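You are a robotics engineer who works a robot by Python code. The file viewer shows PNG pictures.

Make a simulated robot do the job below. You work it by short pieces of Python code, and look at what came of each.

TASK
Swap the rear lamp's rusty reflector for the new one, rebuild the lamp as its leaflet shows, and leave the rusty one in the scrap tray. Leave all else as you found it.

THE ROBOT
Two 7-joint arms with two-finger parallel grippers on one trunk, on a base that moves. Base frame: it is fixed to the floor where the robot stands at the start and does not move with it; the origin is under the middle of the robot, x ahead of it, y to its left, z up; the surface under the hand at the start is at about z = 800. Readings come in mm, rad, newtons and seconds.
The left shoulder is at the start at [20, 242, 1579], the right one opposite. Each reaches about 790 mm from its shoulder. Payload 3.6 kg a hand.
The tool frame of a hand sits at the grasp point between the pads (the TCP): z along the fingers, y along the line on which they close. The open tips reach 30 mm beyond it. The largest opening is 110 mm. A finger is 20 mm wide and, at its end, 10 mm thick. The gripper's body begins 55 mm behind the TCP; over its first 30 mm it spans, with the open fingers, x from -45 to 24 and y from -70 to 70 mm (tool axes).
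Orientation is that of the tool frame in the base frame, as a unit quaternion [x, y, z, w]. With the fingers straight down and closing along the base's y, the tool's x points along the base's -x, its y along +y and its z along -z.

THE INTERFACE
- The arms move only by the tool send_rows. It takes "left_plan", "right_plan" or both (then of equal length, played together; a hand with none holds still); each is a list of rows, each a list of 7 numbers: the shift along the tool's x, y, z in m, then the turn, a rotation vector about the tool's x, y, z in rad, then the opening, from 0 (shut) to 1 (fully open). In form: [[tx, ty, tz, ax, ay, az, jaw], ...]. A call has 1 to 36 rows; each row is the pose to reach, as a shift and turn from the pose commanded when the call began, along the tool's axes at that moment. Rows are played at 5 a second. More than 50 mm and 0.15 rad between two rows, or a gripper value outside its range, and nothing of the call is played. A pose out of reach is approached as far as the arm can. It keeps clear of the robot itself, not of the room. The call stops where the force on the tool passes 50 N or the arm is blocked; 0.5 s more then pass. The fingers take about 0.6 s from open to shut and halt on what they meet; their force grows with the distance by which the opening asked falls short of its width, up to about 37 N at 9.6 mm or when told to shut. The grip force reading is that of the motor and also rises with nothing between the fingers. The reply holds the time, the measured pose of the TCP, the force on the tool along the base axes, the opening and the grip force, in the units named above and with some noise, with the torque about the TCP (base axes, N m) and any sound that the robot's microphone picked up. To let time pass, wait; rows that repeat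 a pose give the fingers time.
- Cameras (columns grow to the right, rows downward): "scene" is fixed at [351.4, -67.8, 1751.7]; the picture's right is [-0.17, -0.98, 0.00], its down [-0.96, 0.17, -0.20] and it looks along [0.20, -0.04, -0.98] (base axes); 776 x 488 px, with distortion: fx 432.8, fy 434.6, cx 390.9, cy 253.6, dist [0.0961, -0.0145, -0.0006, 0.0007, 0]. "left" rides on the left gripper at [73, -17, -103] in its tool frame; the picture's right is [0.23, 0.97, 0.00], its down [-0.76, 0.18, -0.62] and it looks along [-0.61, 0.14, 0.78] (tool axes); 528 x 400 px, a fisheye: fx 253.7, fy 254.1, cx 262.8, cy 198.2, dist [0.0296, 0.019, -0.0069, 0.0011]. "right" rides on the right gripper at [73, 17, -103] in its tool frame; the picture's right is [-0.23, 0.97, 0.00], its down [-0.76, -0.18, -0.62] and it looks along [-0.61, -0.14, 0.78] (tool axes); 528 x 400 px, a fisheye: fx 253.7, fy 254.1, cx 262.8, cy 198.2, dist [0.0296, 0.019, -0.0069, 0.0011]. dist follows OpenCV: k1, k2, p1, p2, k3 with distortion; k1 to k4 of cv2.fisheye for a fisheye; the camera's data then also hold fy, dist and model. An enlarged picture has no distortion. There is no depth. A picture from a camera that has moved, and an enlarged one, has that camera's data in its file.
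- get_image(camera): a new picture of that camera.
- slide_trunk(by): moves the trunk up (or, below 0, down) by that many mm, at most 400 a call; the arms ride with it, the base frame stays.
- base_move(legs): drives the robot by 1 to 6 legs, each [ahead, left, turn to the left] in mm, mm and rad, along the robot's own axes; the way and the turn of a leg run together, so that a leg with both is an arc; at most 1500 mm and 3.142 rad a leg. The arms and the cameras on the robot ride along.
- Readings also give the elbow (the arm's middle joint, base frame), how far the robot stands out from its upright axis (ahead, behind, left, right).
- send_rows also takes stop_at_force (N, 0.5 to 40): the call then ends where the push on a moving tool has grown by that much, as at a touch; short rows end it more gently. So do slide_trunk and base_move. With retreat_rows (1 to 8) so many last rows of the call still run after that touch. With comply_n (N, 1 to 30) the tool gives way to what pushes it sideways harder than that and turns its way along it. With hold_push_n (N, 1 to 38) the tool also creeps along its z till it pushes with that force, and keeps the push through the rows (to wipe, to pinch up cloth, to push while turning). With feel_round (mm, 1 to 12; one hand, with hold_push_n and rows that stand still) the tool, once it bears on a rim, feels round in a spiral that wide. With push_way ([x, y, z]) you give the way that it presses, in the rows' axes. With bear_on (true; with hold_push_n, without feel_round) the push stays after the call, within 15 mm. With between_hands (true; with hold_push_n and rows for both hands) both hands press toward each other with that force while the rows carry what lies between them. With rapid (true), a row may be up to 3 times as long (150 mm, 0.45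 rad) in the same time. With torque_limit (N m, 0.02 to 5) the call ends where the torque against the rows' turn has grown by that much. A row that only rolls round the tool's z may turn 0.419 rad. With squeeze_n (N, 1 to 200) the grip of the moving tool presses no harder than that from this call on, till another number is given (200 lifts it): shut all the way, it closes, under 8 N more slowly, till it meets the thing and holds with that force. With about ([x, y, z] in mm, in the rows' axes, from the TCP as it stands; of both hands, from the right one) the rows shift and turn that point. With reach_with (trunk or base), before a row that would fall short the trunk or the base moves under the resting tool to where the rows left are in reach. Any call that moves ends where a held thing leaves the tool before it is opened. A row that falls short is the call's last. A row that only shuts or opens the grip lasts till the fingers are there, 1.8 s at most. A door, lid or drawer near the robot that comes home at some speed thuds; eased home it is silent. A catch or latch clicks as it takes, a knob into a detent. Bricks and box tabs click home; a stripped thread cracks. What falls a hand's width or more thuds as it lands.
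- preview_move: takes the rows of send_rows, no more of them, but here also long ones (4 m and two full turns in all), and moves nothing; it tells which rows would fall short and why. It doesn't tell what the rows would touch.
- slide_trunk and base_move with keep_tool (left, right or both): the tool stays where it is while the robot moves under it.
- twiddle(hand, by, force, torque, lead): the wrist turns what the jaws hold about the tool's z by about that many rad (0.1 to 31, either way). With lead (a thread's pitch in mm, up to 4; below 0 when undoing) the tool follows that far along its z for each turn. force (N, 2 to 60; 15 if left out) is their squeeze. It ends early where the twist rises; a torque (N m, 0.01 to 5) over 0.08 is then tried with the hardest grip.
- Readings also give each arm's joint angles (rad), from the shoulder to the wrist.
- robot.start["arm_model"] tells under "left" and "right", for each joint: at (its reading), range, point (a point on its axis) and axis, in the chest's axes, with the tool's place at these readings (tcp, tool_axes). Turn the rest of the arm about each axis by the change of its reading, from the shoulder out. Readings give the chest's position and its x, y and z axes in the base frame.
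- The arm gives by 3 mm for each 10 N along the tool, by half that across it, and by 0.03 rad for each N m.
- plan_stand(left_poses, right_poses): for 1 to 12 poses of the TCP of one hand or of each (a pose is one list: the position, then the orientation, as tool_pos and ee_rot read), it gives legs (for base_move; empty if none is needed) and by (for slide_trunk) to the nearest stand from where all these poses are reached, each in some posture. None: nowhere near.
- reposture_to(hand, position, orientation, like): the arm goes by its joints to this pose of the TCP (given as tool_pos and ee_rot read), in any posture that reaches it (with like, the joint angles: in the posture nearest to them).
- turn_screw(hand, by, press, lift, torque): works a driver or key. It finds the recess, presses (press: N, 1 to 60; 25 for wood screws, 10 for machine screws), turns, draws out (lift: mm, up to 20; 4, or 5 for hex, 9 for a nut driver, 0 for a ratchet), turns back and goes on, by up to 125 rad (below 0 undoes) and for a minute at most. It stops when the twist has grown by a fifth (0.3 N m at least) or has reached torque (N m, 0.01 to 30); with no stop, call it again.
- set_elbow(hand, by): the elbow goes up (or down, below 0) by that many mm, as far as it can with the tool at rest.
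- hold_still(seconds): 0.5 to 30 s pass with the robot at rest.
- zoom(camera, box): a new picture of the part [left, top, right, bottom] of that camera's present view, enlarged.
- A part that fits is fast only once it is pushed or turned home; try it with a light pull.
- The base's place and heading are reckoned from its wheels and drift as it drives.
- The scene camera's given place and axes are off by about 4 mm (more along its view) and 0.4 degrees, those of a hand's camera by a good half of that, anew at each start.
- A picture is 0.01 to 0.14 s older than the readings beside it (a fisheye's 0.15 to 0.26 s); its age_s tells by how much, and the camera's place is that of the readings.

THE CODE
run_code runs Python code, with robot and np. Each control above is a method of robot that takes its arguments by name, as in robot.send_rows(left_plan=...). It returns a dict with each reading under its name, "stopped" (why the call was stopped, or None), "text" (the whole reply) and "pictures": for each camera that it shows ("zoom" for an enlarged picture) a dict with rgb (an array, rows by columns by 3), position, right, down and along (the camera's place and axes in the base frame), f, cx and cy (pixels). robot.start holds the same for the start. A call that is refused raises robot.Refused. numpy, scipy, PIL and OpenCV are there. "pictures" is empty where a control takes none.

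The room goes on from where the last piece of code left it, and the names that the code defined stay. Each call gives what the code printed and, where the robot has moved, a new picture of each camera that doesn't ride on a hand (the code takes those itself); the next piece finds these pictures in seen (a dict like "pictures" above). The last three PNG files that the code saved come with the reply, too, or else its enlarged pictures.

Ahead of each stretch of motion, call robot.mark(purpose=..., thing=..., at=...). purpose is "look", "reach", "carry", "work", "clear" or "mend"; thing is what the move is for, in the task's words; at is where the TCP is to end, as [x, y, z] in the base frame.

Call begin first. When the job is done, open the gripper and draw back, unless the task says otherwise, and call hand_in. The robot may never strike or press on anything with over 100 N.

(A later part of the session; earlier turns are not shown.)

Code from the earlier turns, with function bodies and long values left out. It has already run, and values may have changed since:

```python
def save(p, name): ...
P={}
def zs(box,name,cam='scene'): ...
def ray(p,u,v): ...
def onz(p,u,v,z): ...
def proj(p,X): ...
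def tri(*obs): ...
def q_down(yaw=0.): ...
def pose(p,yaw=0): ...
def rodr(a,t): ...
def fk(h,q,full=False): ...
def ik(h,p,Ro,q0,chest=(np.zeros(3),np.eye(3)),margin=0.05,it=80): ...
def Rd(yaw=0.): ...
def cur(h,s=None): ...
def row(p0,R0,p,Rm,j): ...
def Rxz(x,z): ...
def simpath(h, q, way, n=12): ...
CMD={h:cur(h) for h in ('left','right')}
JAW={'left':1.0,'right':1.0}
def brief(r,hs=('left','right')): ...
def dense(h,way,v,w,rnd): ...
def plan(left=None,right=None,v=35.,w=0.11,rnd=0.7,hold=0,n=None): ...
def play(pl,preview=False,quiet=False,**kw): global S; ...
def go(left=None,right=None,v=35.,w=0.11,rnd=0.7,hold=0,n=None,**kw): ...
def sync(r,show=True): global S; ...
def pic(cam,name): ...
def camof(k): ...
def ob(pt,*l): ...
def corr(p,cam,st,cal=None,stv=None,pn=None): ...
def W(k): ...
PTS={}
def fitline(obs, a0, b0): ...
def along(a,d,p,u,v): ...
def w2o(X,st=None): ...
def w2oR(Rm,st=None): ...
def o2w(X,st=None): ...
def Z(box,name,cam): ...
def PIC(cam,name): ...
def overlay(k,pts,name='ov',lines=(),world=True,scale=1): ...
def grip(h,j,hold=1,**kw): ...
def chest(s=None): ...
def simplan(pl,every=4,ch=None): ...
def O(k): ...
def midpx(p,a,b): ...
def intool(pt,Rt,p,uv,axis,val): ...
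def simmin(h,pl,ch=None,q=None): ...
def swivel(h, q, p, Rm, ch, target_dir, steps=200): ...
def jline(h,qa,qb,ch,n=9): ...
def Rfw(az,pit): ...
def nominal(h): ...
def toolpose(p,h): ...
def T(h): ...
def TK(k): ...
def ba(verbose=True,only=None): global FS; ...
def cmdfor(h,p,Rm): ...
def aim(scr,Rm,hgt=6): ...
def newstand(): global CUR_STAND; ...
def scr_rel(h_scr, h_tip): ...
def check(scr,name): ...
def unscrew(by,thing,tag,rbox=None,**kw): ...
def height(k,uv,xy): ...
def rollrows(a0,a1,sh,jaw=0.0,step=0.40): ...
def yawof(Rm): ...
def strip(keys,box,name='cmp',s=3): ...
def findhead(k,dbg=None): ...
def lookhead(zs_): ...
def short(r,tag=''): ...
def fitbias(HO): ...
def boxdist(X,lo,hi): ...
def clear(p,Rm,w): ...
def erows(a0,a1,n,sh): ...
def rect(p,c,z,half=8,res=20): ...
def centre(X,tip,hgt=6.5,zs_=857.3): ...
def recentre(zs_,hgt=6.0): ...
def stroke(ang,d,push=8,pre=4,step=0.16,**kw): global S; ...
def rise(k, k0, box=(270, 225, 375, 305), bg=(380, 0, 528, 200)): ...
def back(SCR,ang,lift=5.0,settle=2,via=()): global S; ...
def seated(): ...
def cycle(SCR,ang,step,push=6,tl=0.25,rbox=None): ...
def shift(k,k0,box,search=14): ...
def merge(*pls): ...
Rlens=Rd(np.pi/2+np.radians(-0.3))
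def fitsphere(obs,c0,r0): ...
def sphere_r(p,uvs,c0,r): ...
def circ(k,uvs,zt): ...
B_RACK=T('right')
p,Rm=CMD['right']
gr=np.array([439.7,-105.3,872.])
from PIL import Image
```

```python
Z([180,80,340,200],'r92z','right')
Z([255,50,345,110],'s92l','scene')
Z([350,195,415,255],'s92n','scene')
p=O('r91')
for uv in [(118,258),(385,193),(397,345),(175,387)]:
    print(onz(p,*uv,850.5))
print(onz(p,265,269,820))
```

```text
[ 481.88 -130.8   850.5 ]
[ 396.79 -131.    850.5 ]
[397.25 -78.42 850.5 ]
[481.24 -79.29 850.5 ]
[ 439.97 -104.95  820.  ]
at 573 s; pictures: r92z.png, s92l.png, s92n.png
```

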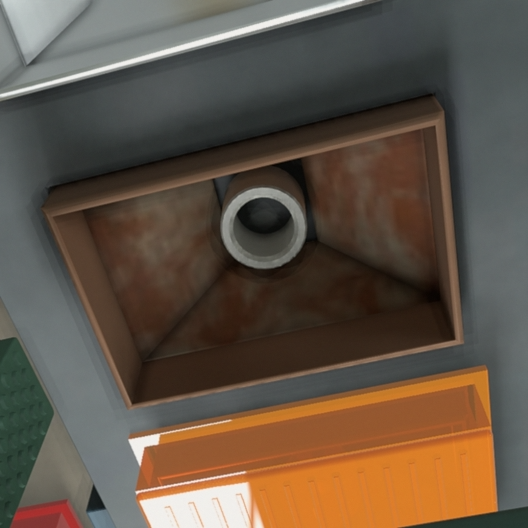

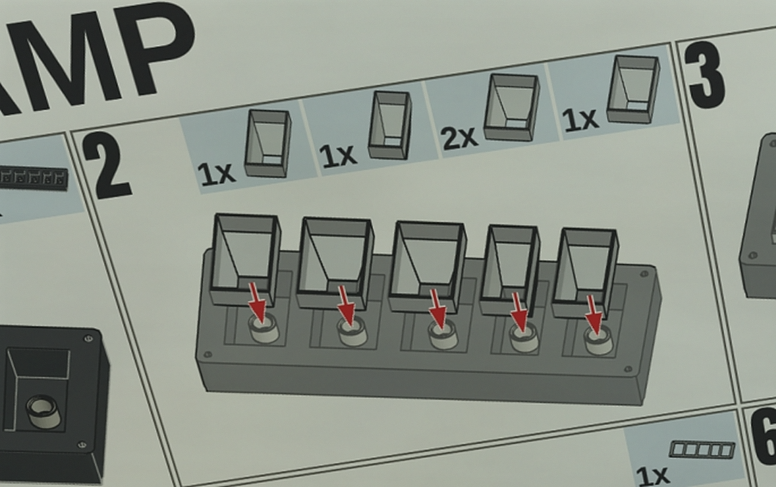

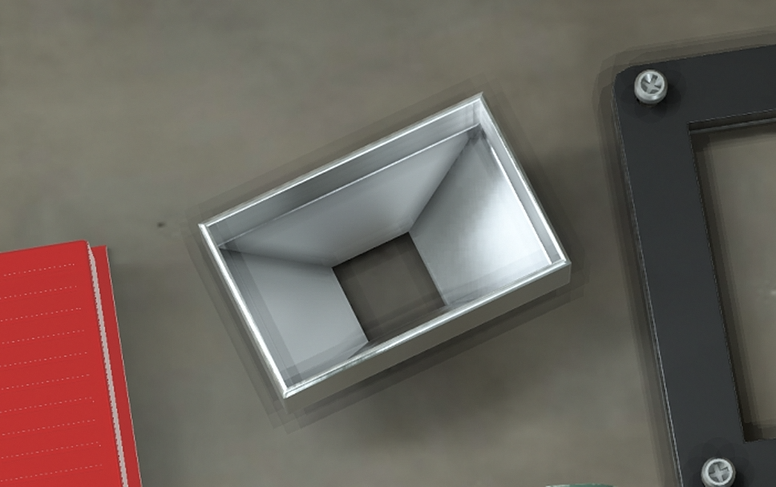

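```python
tgt=np.array([439.8,-105.2,871.6])
robot.mark(purpose='reach',thing='rusty reflector',at=list(tgt))
r=go(right=[(tgt,Rlens,0.88,1)],v=12,hold=2,stop_at_force=8)
print(T('right'))
PIC('right','r93')
Z([130,0,400,240],'r93z','right')
```

```text
t 575.0 stopped: None
  right [ 438.3 -105.6  871.4] dp [-1.5 -0.4 -0.2] dr(mrad) [0. 3. 7.] F [-0.2, -0.6, 0.7] T [0.01, 0.01, 0.01] w 97.0 gf 0.1
     q [ 0.56  0.55 -1.24  1.9   1.27 -1.9   0.25] elbow [320.4, -368.0, 1085.1]
  base [133.1, 6.5, 0.006] out [419.0, 317.0, 616.0, 447.0] chest [151.5, 8.7, 1329.6] [0.9987, 0.007, -0.0507]
  >> right joints allow a turn about the tool's z of: [3.316, -3.316]
  >> stops so far: 1
(array([ 437.78, -104.5 ,  870.68]), array([[ 0., -1., -0.],
       [-1., -0.,  0.],
       [-0.,  0., -1.]]))
at 575 s; pictures: scene, r93.png, r93z.png
```

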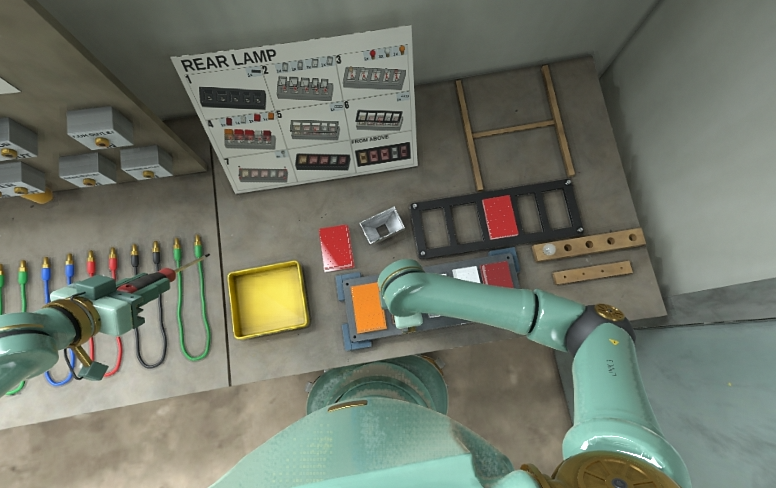

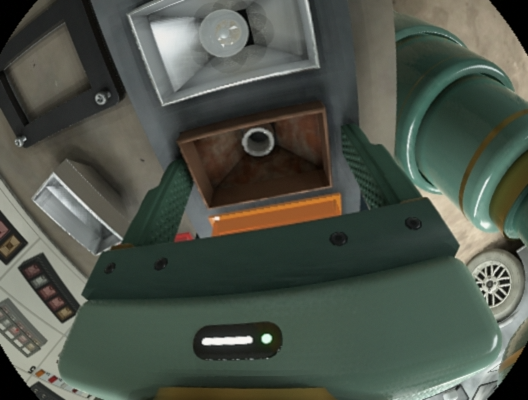

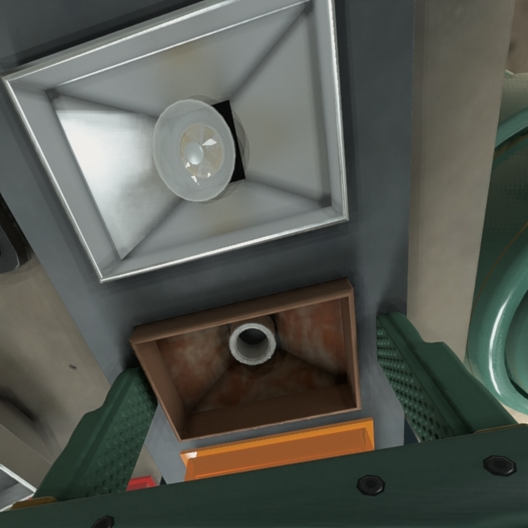

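```python
tgt=np.array([440.8,-105.4,871.9])
robot.mark(purpose='reach',thing='rusty reflector',at=list(tgt))
r=play({'right':[(tgt,Rlens,0.8),(tgt,Rlens,0.0),(tgt,Rlens,0.0),(tgt,Rlens,0.0)]},squeeze_n=20)
RR_HOME=T('right'); RR_CMD=CMD['right']; print(RR_HOME)
PIC('right','r94')
Z([130,0,400,240],'r94z','right')
```

```text
t 576.5 stopped: None
  right [ 439.4 -105.2  872.4] dp [-1.4  0.2  0.5] dr(mrad) [0. 3. 5.] F [2.3, 0.1, -0.1] T [0.01, -0.01, 0.01] w 83.3 gf 16.8
     q [ 0.57  0.54 -1.24  1.9   1.27 -1.9   0.25] elbow [323.1, -367.6, 1090.3]
  base [133.1, 6.5, 0.006] out [419.0, 317.0, 616.0, 447.0] chest [151.6, 8.7, 1329.6] [0.9987, 0.007, -0.0508]
  >> right joints allow a turn about the tool's z of: [3.316, -3.316]
  >> stops so far: 1
(array([ 439.49, -104.49,  872.19]), array([[ 0., -1., -0.],
       [-1., -0.,  0.],
       [-0.,  0., -1.]]))
at 577 s; pictures: scene, r94.png, r94z.png
```

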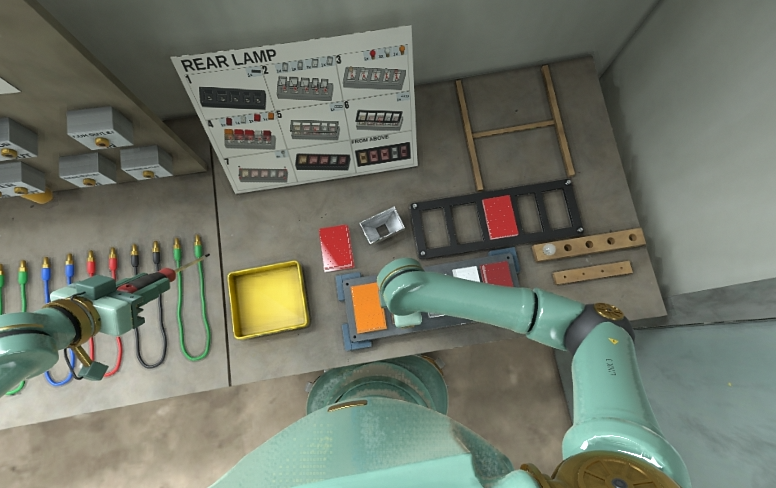

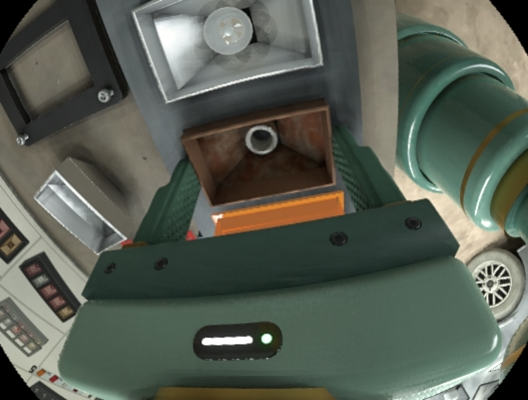

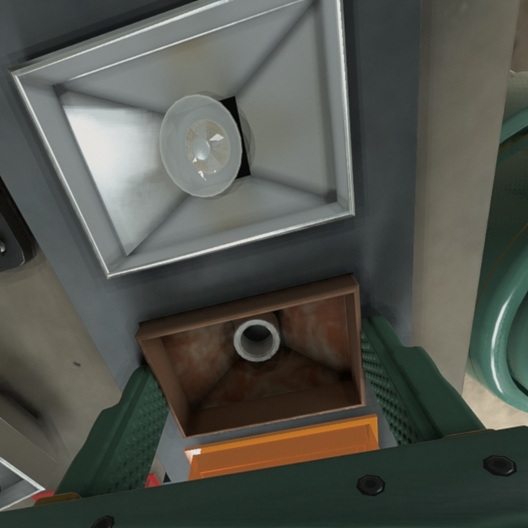

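```python
tgt=np.array([440.3,-105.4,896.0])
robot.mark(purpose='work',thing='rusty reflector',at=list(tgt))
r=go(right=[(tgt,Rlens,0.0,1)],v=4,hold=1,stop_at_force=14)
RR_UP=T('right'); print(RR_UP)
PIC('right','r95')
Z([130,0,400,240],'r95z','right')
```

```text
t 579.0 stopped: None
  right [ 440.  -104.   898.2] dp [-0.3  1.4  2.2] dr(mrad) [0. 3. 7.] F [0.8, -0.7, -0.6] T [0.03, 0.0, 0.01] w 83.3 gf 17.0
     q [ 0.61  0.56 -1.23  1.97  1.36 -1.98  0.33] elbow [330.7, -372.0, 1096.8]
  base [133.1, 6.5, 0.006] out [419.0, 317.0, 616.0, 452.0] chest [151.4, 8.7, 1329.6] [0.9987, 0.007, -0.0507]
  >> right joints allow a turn about the tool's z of: [3.142, -3.316]
  >> stops so far: 1
(array([ 440.45, -104.65,  898.09]), array([[ 0., -1., -0.],
       [-1., -0.,  0.],
       [-0.,  0., -1.]]))
at 579 s; pictures: scene, r95.png, r95z.png
```

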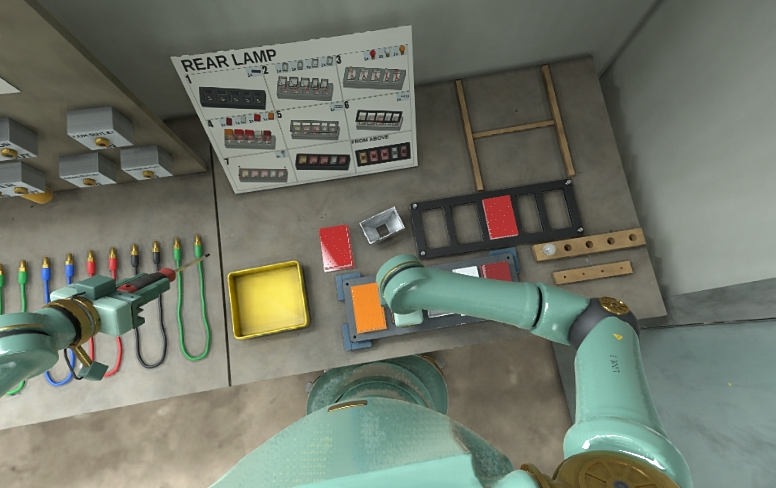

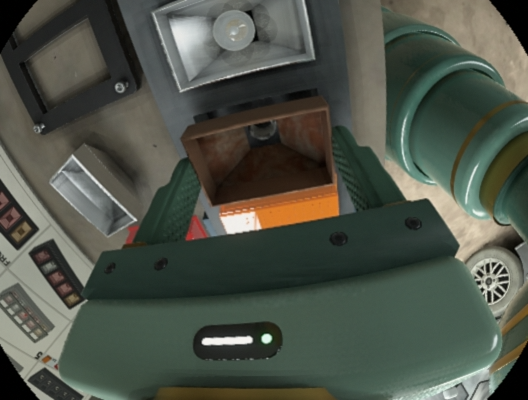

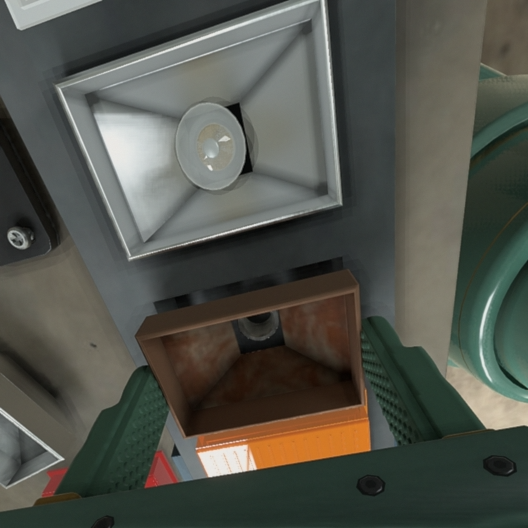

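```python
Z([215,245,325,350],'s95t','scene')
Z([180,80,340,220],'r95b','right')
for yy in (140,155,170):
    way=[(np.array([441,-104.5,950.]),Rlens,0,1),(np.array([490,yy,950.]),Rlens,0,1),(np.array([490,yy,876.]),Rlens,0,1)]
    pl=plan(right=way,v=35)
    play(pl,preview=True)
```

```text
14 rows every row is in reach
14 rows every row is in reach
14 rows every row is in reach
at 579 s; pictures: scene, s95t.png, r95b.png
```

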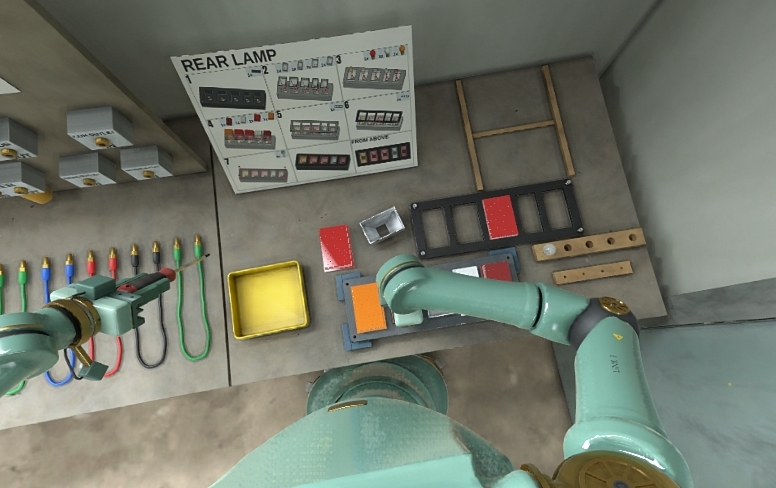

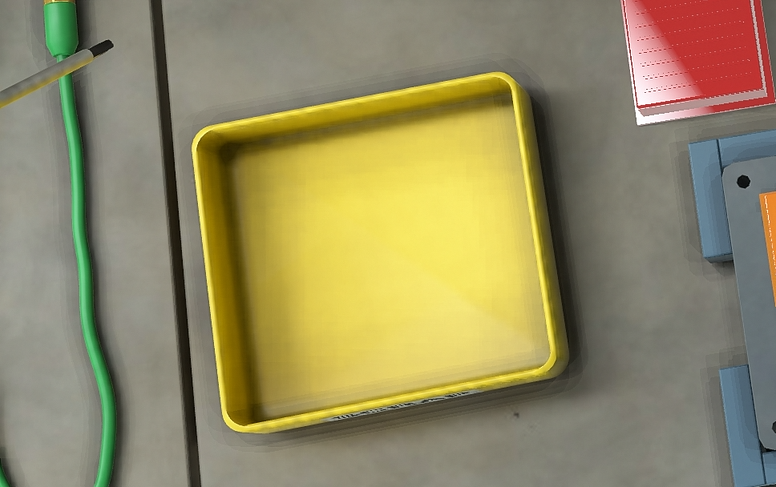

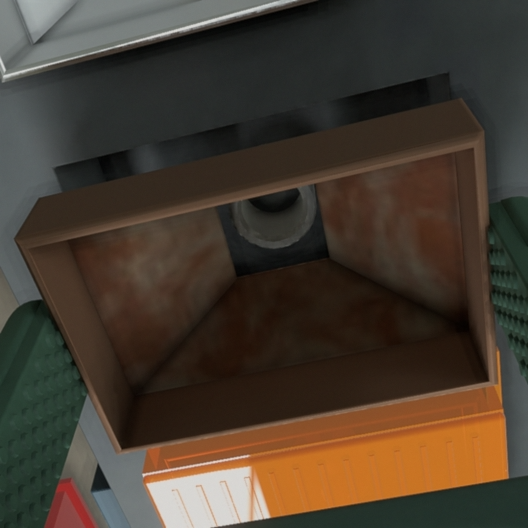

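```python
p=O('s95t')
for uv in [(195,130),(520,70),(560,375),(225,435)]:
    print(onz(p,*uv,830))
way=[(np.array([441,-104.5,952.]),Rlens,0,1),(np.array([491,165,952.]),Rlens,0,1),(np.array([491,165,880.]),Rlens,0,1)]
pl=plan(right=way,v=30)
simplan(pl,every=2)
for x in pl['right']: print(x[0])
print(PTS['nr0'],PTS['nr1'],PTS['nr2'],PTS['nr3'])
```

```text
[561.34 246.54 830.  ]
[564.23  96.06 830.  ]
[423.3   95.48 830.  ]
[421.98 245.67 830.  ]
right 0 [ 440. -105.  903.] [ 0.61  0.56 -1.23  1.98  1.37 -2.    0.34] el [ 331. -373. 1098.] 0.0
right 2 [442. -97. 943.] [ 0.7   0.55 -1.24  2.06  1.53 -2.13  0.49] el [ 350. -371. 1111.] 0.0
right 4 [451. -49. 952.] [ 0.76  0.4  -1.27  1.96  1.58 -2.19  0.58] el [ 375. -326. 1109.] 0.0
right 6 [462.   9. 952.] [ 0.8   0.21 -1.3   1.79  1.57 -2.2   0.6 ] el [ 391. -269. 1107.] 0.0
right 8 [473.  66. 952.] [ 0.83  0.03 -1.3   1.59  1.53 -2.18  0.57] el [ 397. -212. 1112.] 0.0
right 10 [483. 124. 952.] [ 0.86 -0.17 -1.3   1.33  1.46 -2.11  0.49] el [ 396. -152. 1125.] 0.0
right 12 [491. 163. 933.] [ 0.86 -0.32 -1.3   1.06  1.34 -1.95  0.34] el [ 386. -107. 1137.] 0.0
right 14 [491. 165. 887.] [ 0.83 -0.36 -1.34  0.87  1.22 -1.75  0.18] el [ 373.  -94. 1133.] 0.0
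right 15 [491. 165. 880.] [ 0.83 -0.37 -1.36  0.84  1.22 -1.71  0.16] el [ 373.  -92. 1133.] 0.0
[ 440.38 -105.29  902.6 ]
[ 440.7  -104.54  921.54]
[442.24 -97.37 943.26]
[446.06 -77.21 951.21]
[451.38 -48.54 952.  ]
[456.57 -20.56 952.  ]
[462.04   8.9  952.  ]
[467.23  36.88 952.  ]
[472.69  66.33 952.  ]
[478.16  95.78 952.  ]
[483.34 123.69 951.92]
[488.18 149.81 948.52]
[490.57 162.67 933.13]
[491.   164.98 906.44]
[491.   165.   886.72]
[491. 165. 880.]
[620.07 -44.73 846.75] [ 642.5  -124.09  849.18] [ 592.91 -139.17  848.29] [569.4  -59.85 847.92]
at 579 s; pictures: none, as the robot has not moved
```

```python
tgt=np.array([498,143,884.])
robot.mark(purpose='carry',thing='rusty reflector',at=[498,143,871])
way=[(np.array([441,-104.5,956.]),Rlens,0,0.7),(np.array([498,143,952.]),Rlens,0,1),(tgt,Rlens,0,0.7)]
pl=plan(right=way,v=30,hold=1)
print([x[0].round() for x in pl['right']][:6])
r=play(pl)
print(T('right'))
PIC('right','r96')
```

```text
[array([ 440., -105.,  901.]), array([ 441., -105.,  915.]), array([ 441., -104.,  934.]), array([443., -97., 950.]), array([448., -76., 955.]), array([454., -48., 955.])]
t 582.7 stopped: None
  right [495.7 143.7 886.1] dp [-2.3  0.7  2.1] dr(mrad) [0. 3. 7.] F [-0.8, 0.5, -0.3] T [0.0, -0.01, 0.0] w 83.3 gf 16.9
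     q [ 0.82 -0.28 -1.34  0.99  1.25 -1.79  0.21] elbow [375.7, -118.6, 1124.3]
  base [133.1, 6.5, 0.006] out [419.0, 317.0, 616.0, 307.0] chest [151.4, 9.0, 1330.1] [0.9987, 0.007, -0.0505]
  >> right joints allow a turn about the tool's z of: [0.873, -3.142]
  >> stops so far: 1
(array([493.84, 144.57, 885.04]), array([[ 0., -1., -0.],
       [-1., -0.,  0.],
       [-0.,  0., -1.]]))
at 583 s; pictures: scene, r96.png
```

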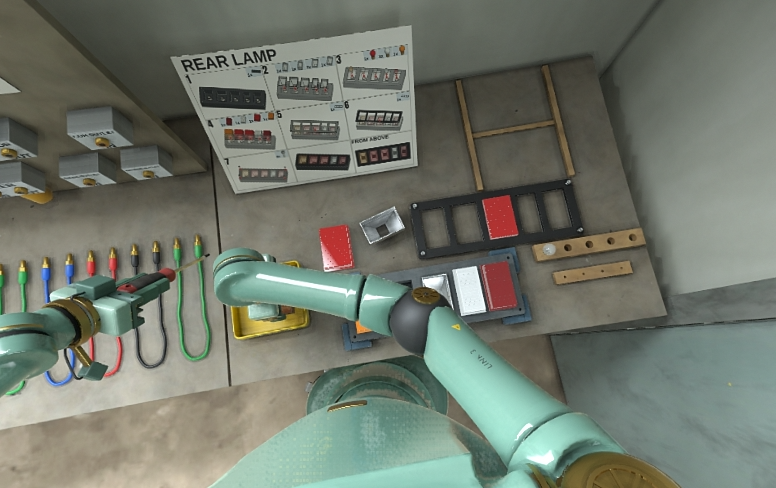

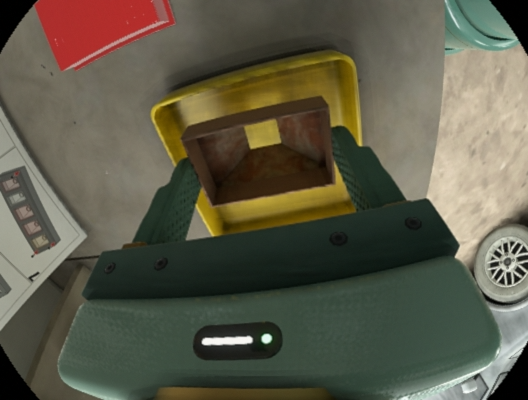

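```python
tgt=np.array([498,143,866.])
r=go(right=[(tgt,Rlens,0,1)],v=2.5,stop_at_force=2.0)
print(T('right'))
PIC('right','r97')
```

```text
t 585.1 stopped: stopped in row 9 (right hand): the force on the tool changed by as much as was asked; the commanded pose now lies on the row's line, as far along as the tool got
  right [494.7 142.8 870.8] dp [0. 0. 0.] dr(mrad) [0. 0. 0.] F [0.8, 0.4, 0.5] T [0.02, 0.01, 0.01] w 83.3 gf 17.1
     q [ 0.81 -0.29 -1.35  0.93  1.22 -1.73  0.16] elbow [374.9, -113.0, 1123.1]
  base [133.1, 6.5, 0.006] out [420.0, 317.0, 616.0, 308.0] chest [151.3, 8.8, 1330.1] [0.9987, 0.007, -0.0505]
  >> right joints allow a turn about the tool's z of: [0.524, -3.142]
  >> stops so far: 1
  >> stopped in row 9 (right hand): the force on the tool changed by as much as was asked; the commanded pose now lies on the row's line, as far along as the tool got
(array([496.08, 144.57, 869.53]), array([[ 0., -1., -0.],
       [-1., -0.,  0.],
       [-0.,  0., -1.]]))
at 585 s; pictures: scene, r97.png
```

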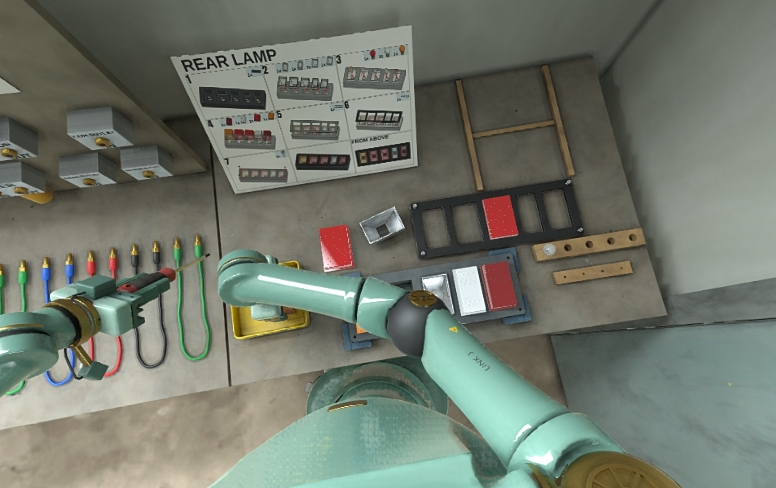

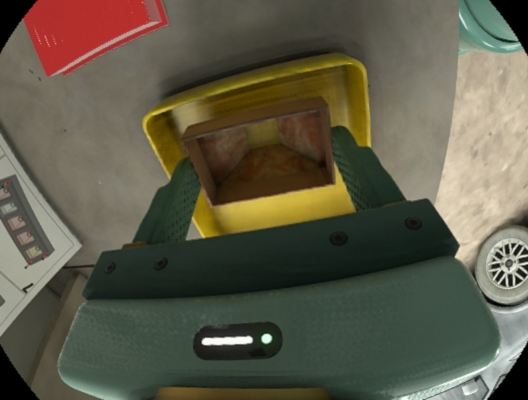

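```python
p0,R0=CMD['right']
nr=np.array([PTS['nr%d'%i] for i in range(4)]); c=nr.mean(0); ax=(nr[0]-nr[1])+(nr[3]-nr[2]); az=np.arctan2(ax[1],ax[0]); print(c,np.degrees(az))
co=w2o(c); print(co)
Rn=Rd(az-np.pi/2+0.006)
hov=np.array([co[0]+1.5,co[1],897.])
way=[(p0+[0,0,42],Rlens,0.92,0.8),(np.array([co[0],co[1]+15,912]),Rn,0.92,1),(hov,Rn,0.92,0.6)]
JAW['right']=0.92
pl=plan(right=way,v=30,w=0.12,hold=2)
pl['right']=[(p0,R0,0.92)]+pl['right']
play(pl,preview=True); simplan(pl,every=3)
```

```text
[606.22 -91.96 848.03] 106.14493718879133
[607.07 -90.44 848.03]
22 rows every row is in reach
right 0 [495. 143. 871.] [ 0.81 -0.29 -1.35  0.92  1.21 -1.72  0.16] el [ 376. -113. 1123.] 0.0
right 3 [497. 138. 907.] [ 0.83 -0.25 -1.32  1.08  1.3  -1.88  0.3 ] el [ 386. -128. 1125.] 0.0
right 6 [520.  94. 913.] [ 0.83 -0.12 -1.25  1.2   1.33 -1.95  0.54] el [ 394. -166. 1118.] 0.0
right 9 [544.  46. 912.] [ 0.82 -0.   -1.19  1.27  1.35 -1.97  0.75] el [ 397. -203. 1113.] 0.0
right 12 [569.  -2. 912.] [ 0.82  0.1  -1.12  1.31  1.36 -1.97  0.93] el [ 398. -235. 1112.] 0.0
right 15 [593. -49. 912.] [ 0.81  0.18 -1.05  1.3   1.37 -1.96  1.09] el [ 398. -262. 1114.] 0.0
right 18 [608. -88. 900.] [ 0.8   0.24 -1.01  1.27  1.34 -1.9   1.13] el [ 395. -281. 1114.] 0.0
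right 21 [609. -90. 897.] [ 0.8   0.24 -1.01  1.26  1.34 -1.89  1.11] el [ 394. -283. 1113.] 0.0
at 585 s; pictures: scene
```

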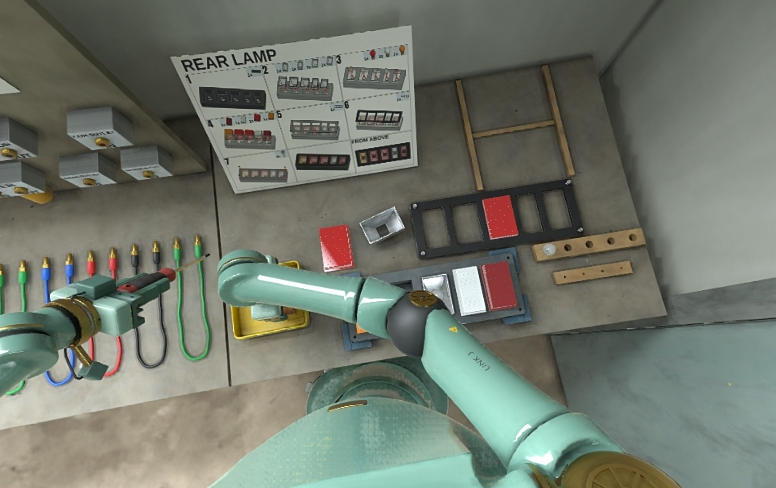

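```python
robot.mark(purpose='clear',thing='rusty reflector',at=list(p0+[0,0,42]))
r=play({'right':pl['right'][:1]},quiet=True)
print(r['right_gripper_width'])
robot.mark(purpose='reach',thing='new reflector',at=list(hov))
r=play({'right':pl['right'][1:]})
print(T('right'))
PIC('right','r98')
Z([170,60,350,240],'r98z','right')
```

```text
101.0
t 590.3 stopped: None
  right [606.9 -90.3 895.7] dp [-1.67  0.14 -1.3 ] dr(mrad) [ 5. -3. -1.] F [0.7, 0.0, 0.3] T [-0.01, 0.02, 0.03] w 101.0 gf 0.0
     q [ 0.79  0.25 -1.    1.28  1.33 -1.89  1.11] elbow [391.7, -280.6, 1110.8]
  base [133.1, 6.5, 0.006] out [525.0, 317.0, 616.0, 373.0] chest [151.4, 8.7, 1330.1] [0.9987, 0.007, -0.0505]
  >> right joints allow a turn about the tool's z of: [1.92, -4.014]
  >> stops so far: 1
(array([607.14, -89.67, 896.01]), array([[-0.96, -0.28,  0.  ],
       [-0.28,  0.96,  0.01],
       [-0.01,  0.01, -1.  ]]))
at 590 s; pictures: scene, r98.png, r98z.png
```

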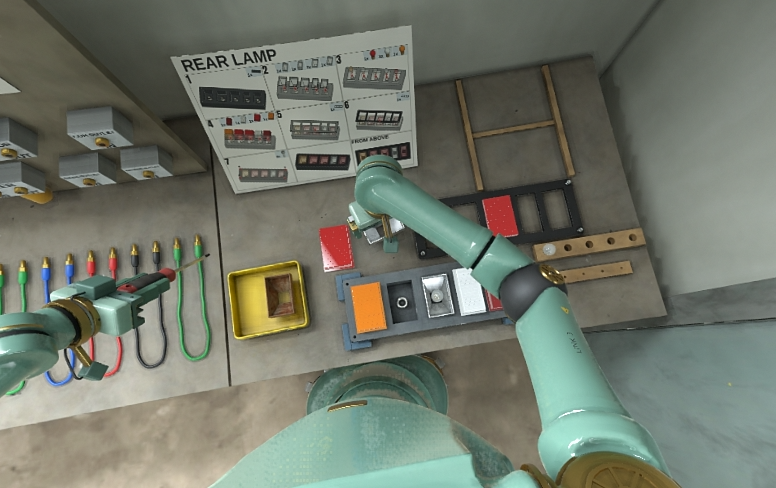

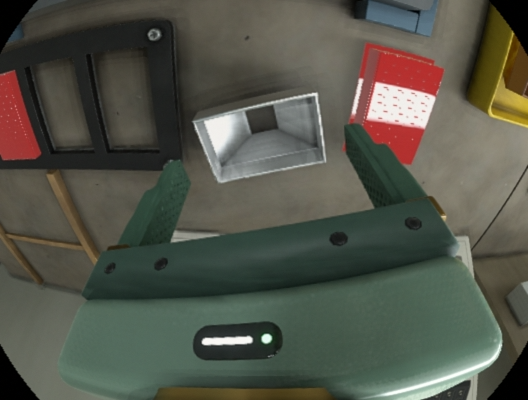

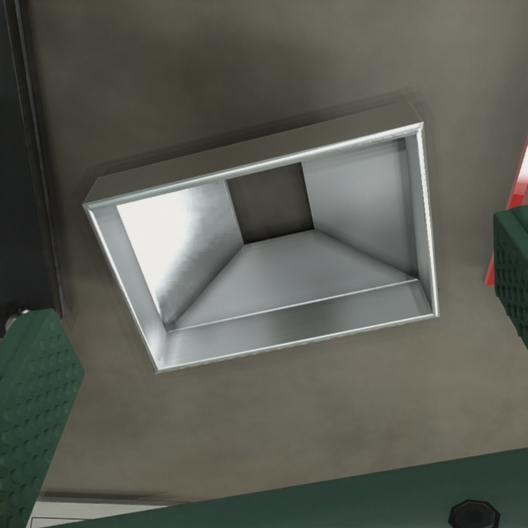

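```python
p=O('r98z')
for z in (847,848,849):
    Q=np.array([onz(p,*uv,z) for uv in [(83,205),(423,122),(439,316),(157,373)]])
    ax=(Q[1]-Q[0])+(Q[2]-Q[3])
    print(z,Q.mean(0),np.degrees(np.arctan2(ax[1],ax[0])),[np.linalg.norm(Q[i]-Q[(i+1)%4]).round(1) for i in range(4)])
Z([375,270,430,330],'s98c','scene')
Z([250,260,315,330],'s98t','scene')
p=O('r94z')
Q=np.array([onz(p,*uv,850.5) for uv in [(137,337),(360,285),(367,405),(185,437)]]); print(Q,Q.mean(0))
```

```text
847 [607.41 -89.22 847.  ] 106.73394739961626 [np.float64(83.5), np.float64(52.3), np.float64(82.6), np.float64(52.2)]
848 [606.93 -89.25 848.  ] 106.73394739961623 [np.float64(82.9), np.float64(51.9), np.float64(82.1), np.float64(51.9)]
849 [606.45 -89.29 849.  ] 106.73394739961624 [np.float64(82.4), np.float64(51.6), np.float64(81.6), np.float64(51.6)]
[[ 481.18 -130.13  850.5 ]
 [ 396.6  -130.45  850.5 ]
 [ 396.52  -77.61  850.5 ]
 [ 480.73  -78.46  850.5 ]] [ 438.76 -104.16  850.5 ]
at 590 s; pictures: s98c.png, s98t.png
```

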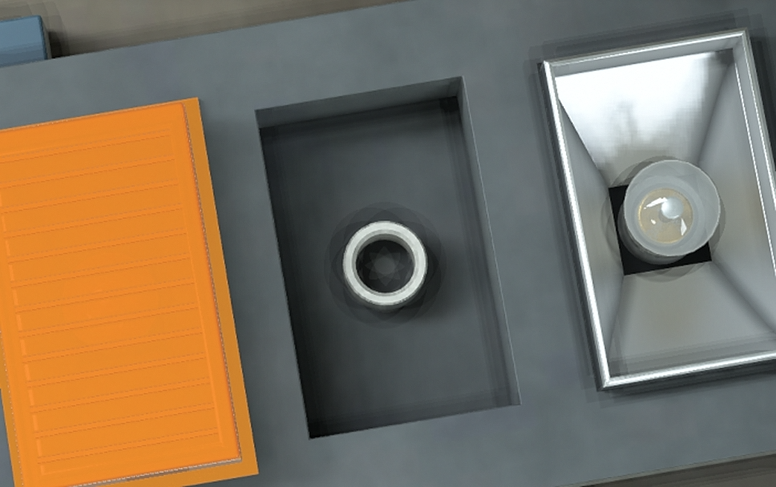

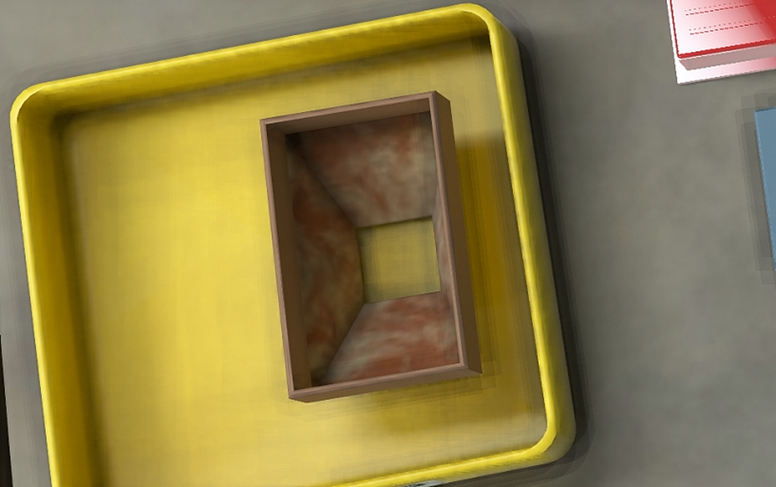

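```python
Rn=Rd(np.radians(16.75))
tgt=np.array([609.0,-89.8,869.0])
robot.mark(purpose='reach',thing='new reflector',at=list(tgt))
r=go(right=[(tgt,Rn,0.86,1)],v=10,hold=2)
print(T('right'))
PIC('right','r99')
Z([130,0,400,240],'r99z','right')
```

```text
t 592.0 stopped: None
  right [609.2 -89.  866.9] dp [ 0.2  0.8 -2.1] dr(mrad) [8. 1. 1.] F [0.0, -1.0, -0.2] T [0.0, 0.03, -0.01] w 94.6 gf 0.0
     q [ 0.77  0.21 -1.01  1.17  1.26 -1.78  1.02] elbow [390.5, -271.8, 1101.8]
  base [133.1, 6.5, 0.006] out [528.0, 317.0, 616.0, 363.0] chest [151.4, 8.8, 1330.1] [0.9987, 0.007, -0.0505]
  >> right joints allow a turn about the tool's z of: [2.269, -4.014]
  >> stops so far: 1
(array([608.1 , -89.07, 867.71]), array([[-0.96, -0.29, -0.  ],
       [-0.29,  0.96,  0.01],
       [-0.  ,  0.01, -1.  ]]))
at 592 s; pictures: scene, r99.png, r99z.png
```

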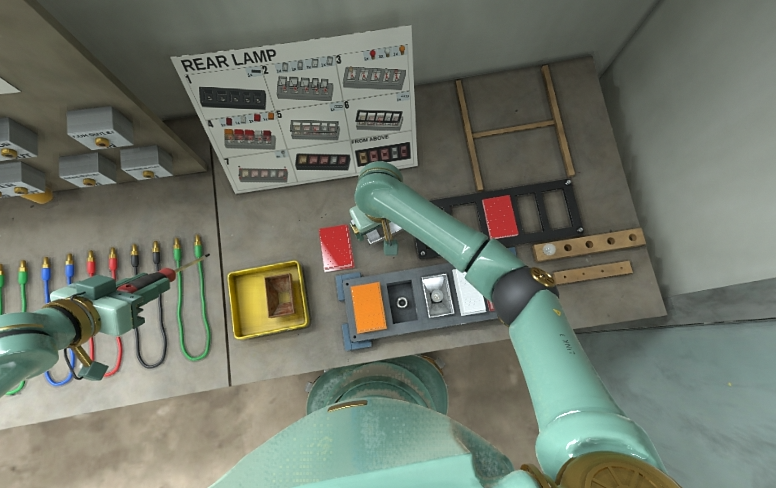

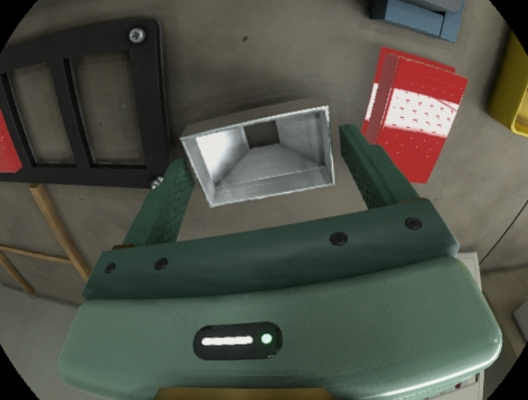

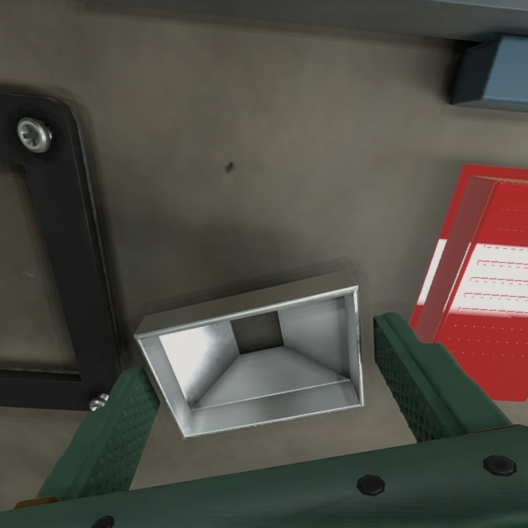

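```python
r=play({'right':[(tgt,Rn,0.0),(tgt,Rn,0.0),(tgt,Rn,0.0)]},squeeze_n=24)
print(T('right'))
PIC('right','r100')
Z([130,0,400,240],'r100z','right')
Z([170,80,350,220],'r100b','right')
```

```text
t 593.2 stopped: None
  right [609.4 -89.2 867.1] dp [ 0.4  0.6 -1.9] dr(mrad) [6. 1. 3.] F [0.1, -0.4, 0.1] T [-0.01, 0.02, -0.01] w 82.7 gf 21.9
     q [ 0.77  0.21 -1.01  1.17  1.26 -1.78  1.02] elbow [390.2, -273.4, 1105.0]
  base [133.1, 6.5, 0.006] out [529.0, 317.0, 616.0, 362.0] chest [151.5, 8.7, 1330.1] [0.9987, 0.007, -0.0506]
  >> right joints allow a turn about the tool's z of: [2.269, -4.014]
  >> stops so far: 1
(array([608.4 , -89.28, 867.84]), array([[-0.96, -0.29, -0.  ],
       [-0.29,  0.96,  0.01],
       [-0.  ,  0.01, -1.  ]]))
at 593 s; pictures: scene, r100.png, r100z.png, r100b.png
```

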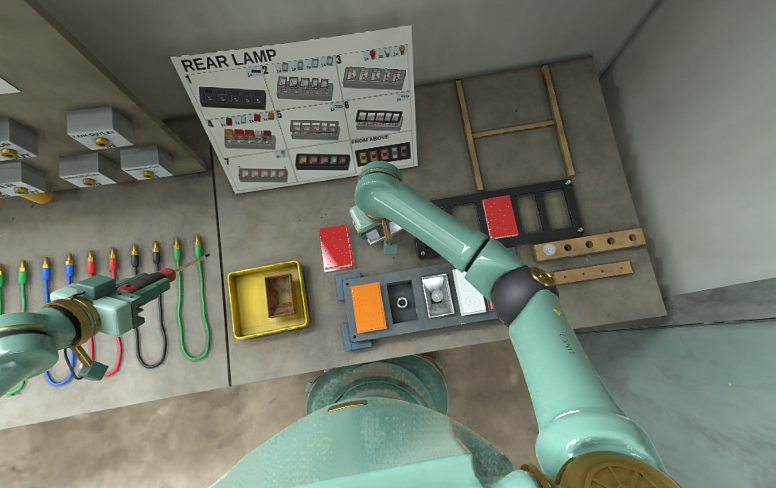

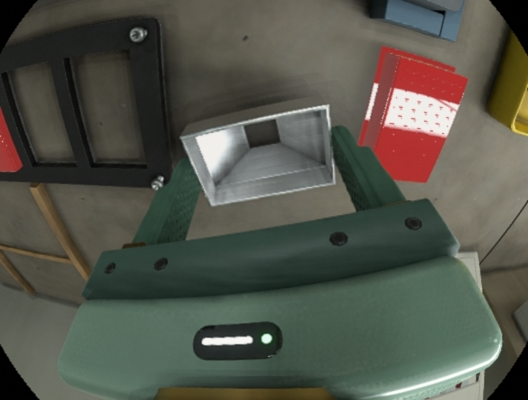

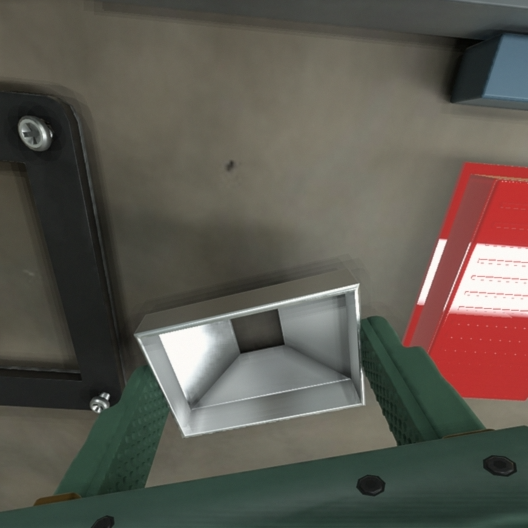

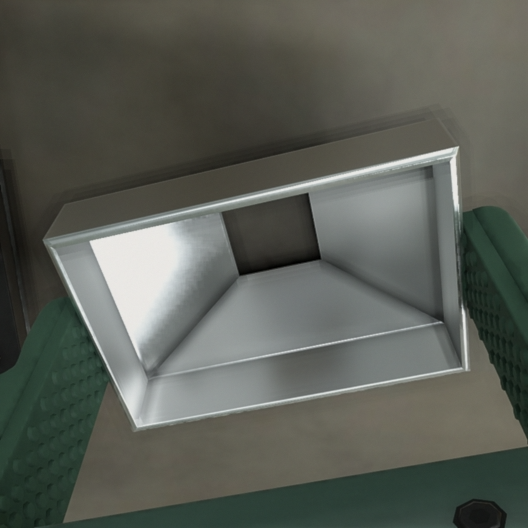

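```python
robot.mark(purpose='carry',thing='new reflector',at=[439.5,-104.5,872])
tgt=np.array([440.8,-105.3,895.])
way=[(np.array([603,-91,940.]),Rn,0,0.8),(np.array([442,-105.3,946.]),Rlens,0,1),(tgt,Rlens,0,0.45)]
pl=plan(right=way,v=30,w=0.13,hold=2)
print([(x[0].round(),round(np.degrees(yawof(x[1])))) for x in pl['right']])
play(pl,preview=True)
```

```text
[(array([609., -90., 874.]), 17), (array([607., -90., 889.]), 17), (array([605., -91., 911.]), 17), (array([601., -91., 930.]), 18), (array([592., -92., 939.]), 22), (array([579., -93., 941.]), 27), (array([565., -94., 941.]), 34), (array([551., -96., 942.]), 40), (array([538., -97., 942.]), 46), (array([524., -98., 943.]), 53), (array([510., -99., 943.]), 59), (array([ 496., -101.,  944.]), 65), (array([ 482., -102.,  944.]), 71), (array([ 469., -103.,  945.]), 78), (array([ 455., -104.,  945.]), 84), (array([ 445., -105.,  942.]), 88), (array([ 442., -105.,  932.]), 90), (array([ 441., -105.,  919.]), 90), (array([ 441., -105.,  906.]), 90), (array([ 441., -105.,  898.]), 90), (array([ 441., -105.,  895.]), 90), (array([ 441., -105.,  895.]), 90), (array([ 441., -105.,  895.]), 90)]
23 rows every row is in reach
at 593 s; pictures: scene
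```

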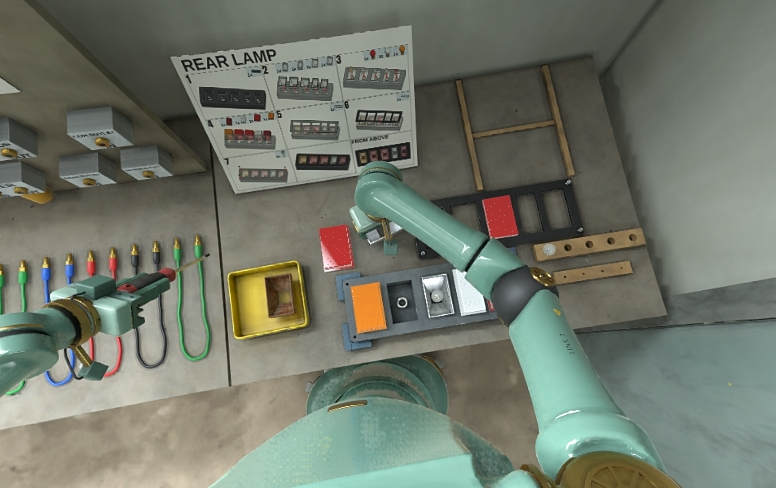

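```python
r=play(pl)
print(T('right'))
PIC('right','r101')
Z([130,0,400,240],'r101z','right')
Z([180,80,340,220],'r101b','right')
```

```text
t 597.9 stopped: None
  right [ 441.5 -105.9  891.9] dp [ 0.7 -0.6 -3.1] dr(mrad) [4. 1. 2.] F [0.4, 0.6, -0.5] T [-0.01, 0.0, -0.01] w 82.7 gf 21.4
     q [ 0.54  0.54 -1.17  1.96  1.33 -2.    0.28] elbow [319.9, -367.3, 1086.3]
  base [133.1, 6.5, 0.006] out [419.0, 317.0, 616.0, 449.0] chest [151.4, 8.8, 1329.9] [0.9987, 0.007, -0.0506]
  >> right joints allow a turn about the tool's z of: [3.142, -3.316]
  >> stops so far: 1
(array([ 441.88, -105.68,  892.13]), array([[-0.  , -1.  , -0.  ],
       [-1.  ,  0.  ,  0.01],
       [-0.01,  0.  , -1.  ]]))
at 598 s; pictures: scene, r101.png, r101z.png, r101b.png
```

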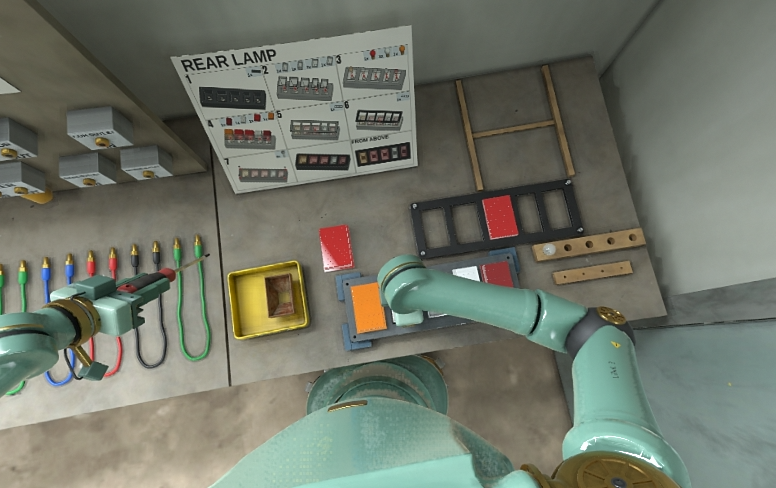

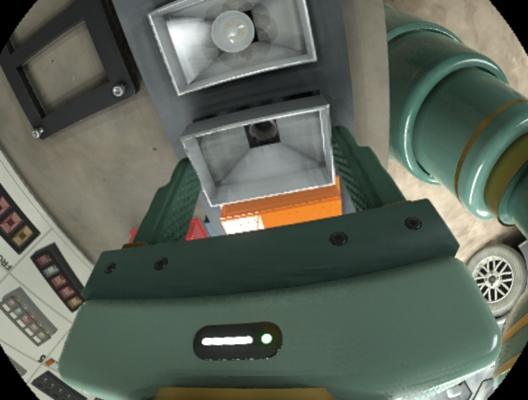

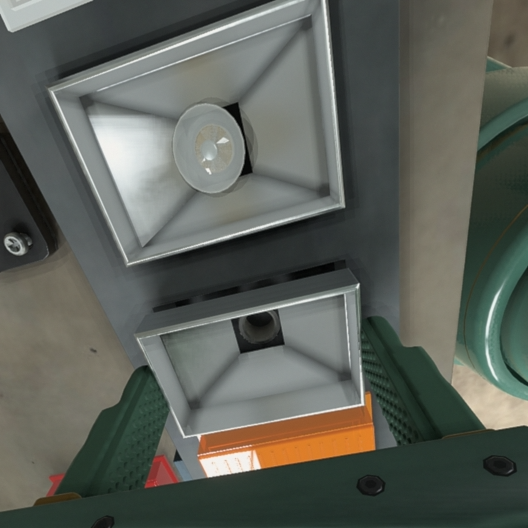

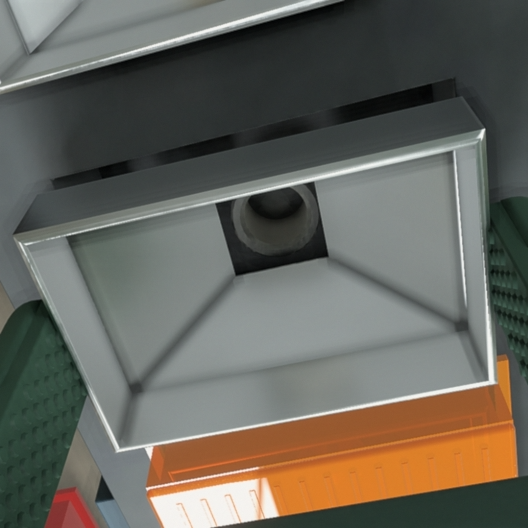

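```python
p=O('r101b')
A=np.array([onz(p,*uv,839.5) for uv in [(52,180),(455,78)]]); print('cell',A,A.mean(0),np.linalg.norm(A[0]-A[1]),np.degrees(np.arctan2(*(A[0]-A[1])[[1,0]])))
tp=T('right')
for z in (tp[0][2]-22.0,tp[0][2]-21):
    Q=np.array([onz(p,*uv,z) for uv in [(13,236),(486,128),(496,384),(117,452)]]); print(z,Q,Q.mean(0),np.degrees(np.arctan2(*(Q[0]-Q[1])[[1,0]])))
p=O('r95b')
A=np.array([onz(p,*uv,839.5) for uv in [(54,166),(449,72)]]); print('cell95',A,A.mean(0),np.linalg.norm(A[0]-A[1]))
Q=np.array([onz(p,*uv,RR_UP[0][2]-21.5) for uv in [(15,240),(485,130),(499,385),(119,452)]]); print(Q,Q.mean(0))
p=O('s98c')
A=np.array([onz(p,*uv,839.5) for uv in [(255,109),(462,76),(521,404),(309,438)]]); print('cell scene',A,A.mean(0),[np.linalg.norm(A[i]-A[(i+1)%4]).round(1) for i in range(4)])
```

```text
cell [[ 484.57 -131.38  839.5 ]
 [ 398.26 -132.07  839.5 ]] [ 441.41 -131.72  839.5 ] 86.31449271542883 0.45976206257061414
870.1340135926181 [[ 484.31 -132.47  870.13]
 [ 398.87 -131.98  870.13]
 [ 399.97  -78.23  870.13]
 [ 484.31  -78.97  870.13]] [ 441.87 -105.41  870.13] -0.32590545745618765
871.1340135926181 [[ 483.85 -132.83  871.13]
 [ 399.07 -132.34  871.13]
 [ 400.16  -79.01  871.13]
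 [ 483.85  -79.75  871.13]] [ 441.73 -105.98  871.13] -0.32590545745619104
cell95 [[ 483.74 -131.45  839.5 ]
 [ 396.98 -131.14  839.5 ]] [ 440.36 -131.29  839.5 ] 86.75406998616474
[[ 482.76 -130.7   876.59]
 [ 397.79 -131.07  876.59]
 [ 397.91  -77.53  876.59]
 [ 482.    -78.26  876.59]] [ 440.12 -104.39  876.59]
cell scene [[ 481.72  -80.2   839.5 ]
 [ 481.25 -134.43  839.5 ]
 [ 396.01 -134.37  839.5 ]
 [ 396.57  -79.9   839.5 ]] [ 438.89 -107.23  839.5 ] [np.float64(54.2), np.float64(85.2), np.float64(54.5), np.float64(85.2)]
at 598 s; pictures: none, as the robot has not moved
```

```python
robot.mark(purpose='work',thing='new reflector',at=[439.5,-104.5,871])
way=[(np.array([440.0,-104.2,886.]),Rlens,0,1),(np.array([440.0,-104.3,868.]),Rlens,0,1)]
r=go(right=way,v=3,stop_at_force=5)
print(T('right'))
PIC('right','r102')
Z([130,0,400,240],'r102z','right')
Z([180,80,340,220],'r102b','right')
```

```text
t 600.0 stopped: stopped in row 8 (right hand): the force on the tool changed by as much as was asked; the commanded pose now lies on the row's line, as far along as the tool got
  right [ 440.5 -103.9  879.6] dp [0. 0. 0.] dr(mrad) [0. 0. 0.] F [-0.2, -2.0, 3.1] T [0.02, 0.02, 0.09] w 82.7 gf 21.8
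     q [ 0.53  0.53 -1.17  1.92  1.29 -1.96  0.25] elbow [314.4, -364.8, 1083.3]
  base [133.1, 6.5, 0.006] out [419.0, 317.0, 615.0, 445.0] chest [151.1, 8.6, 1329.9] [0.9987, 0.0071, -0.0504]
  >> right joints allow a turn about the tool's z of: [3.316, -3.316]
  >> stops so far: 1
  >> stopped in row 8 (right hand): the force on the tool changed by as much as was asked; the commanded pose now lies on the row's line, as far along as the tool got
(array([ 440.74, -104.23,  879.76]), array([[ 0.  , -1.  , -0.  ],
       [-1.  , -0.  ,  0.01],
       [-0.01,  0.  , -1.  ]]))
at 600 s; pictures: scene, r102.png, r102z.png, r102b.png
```

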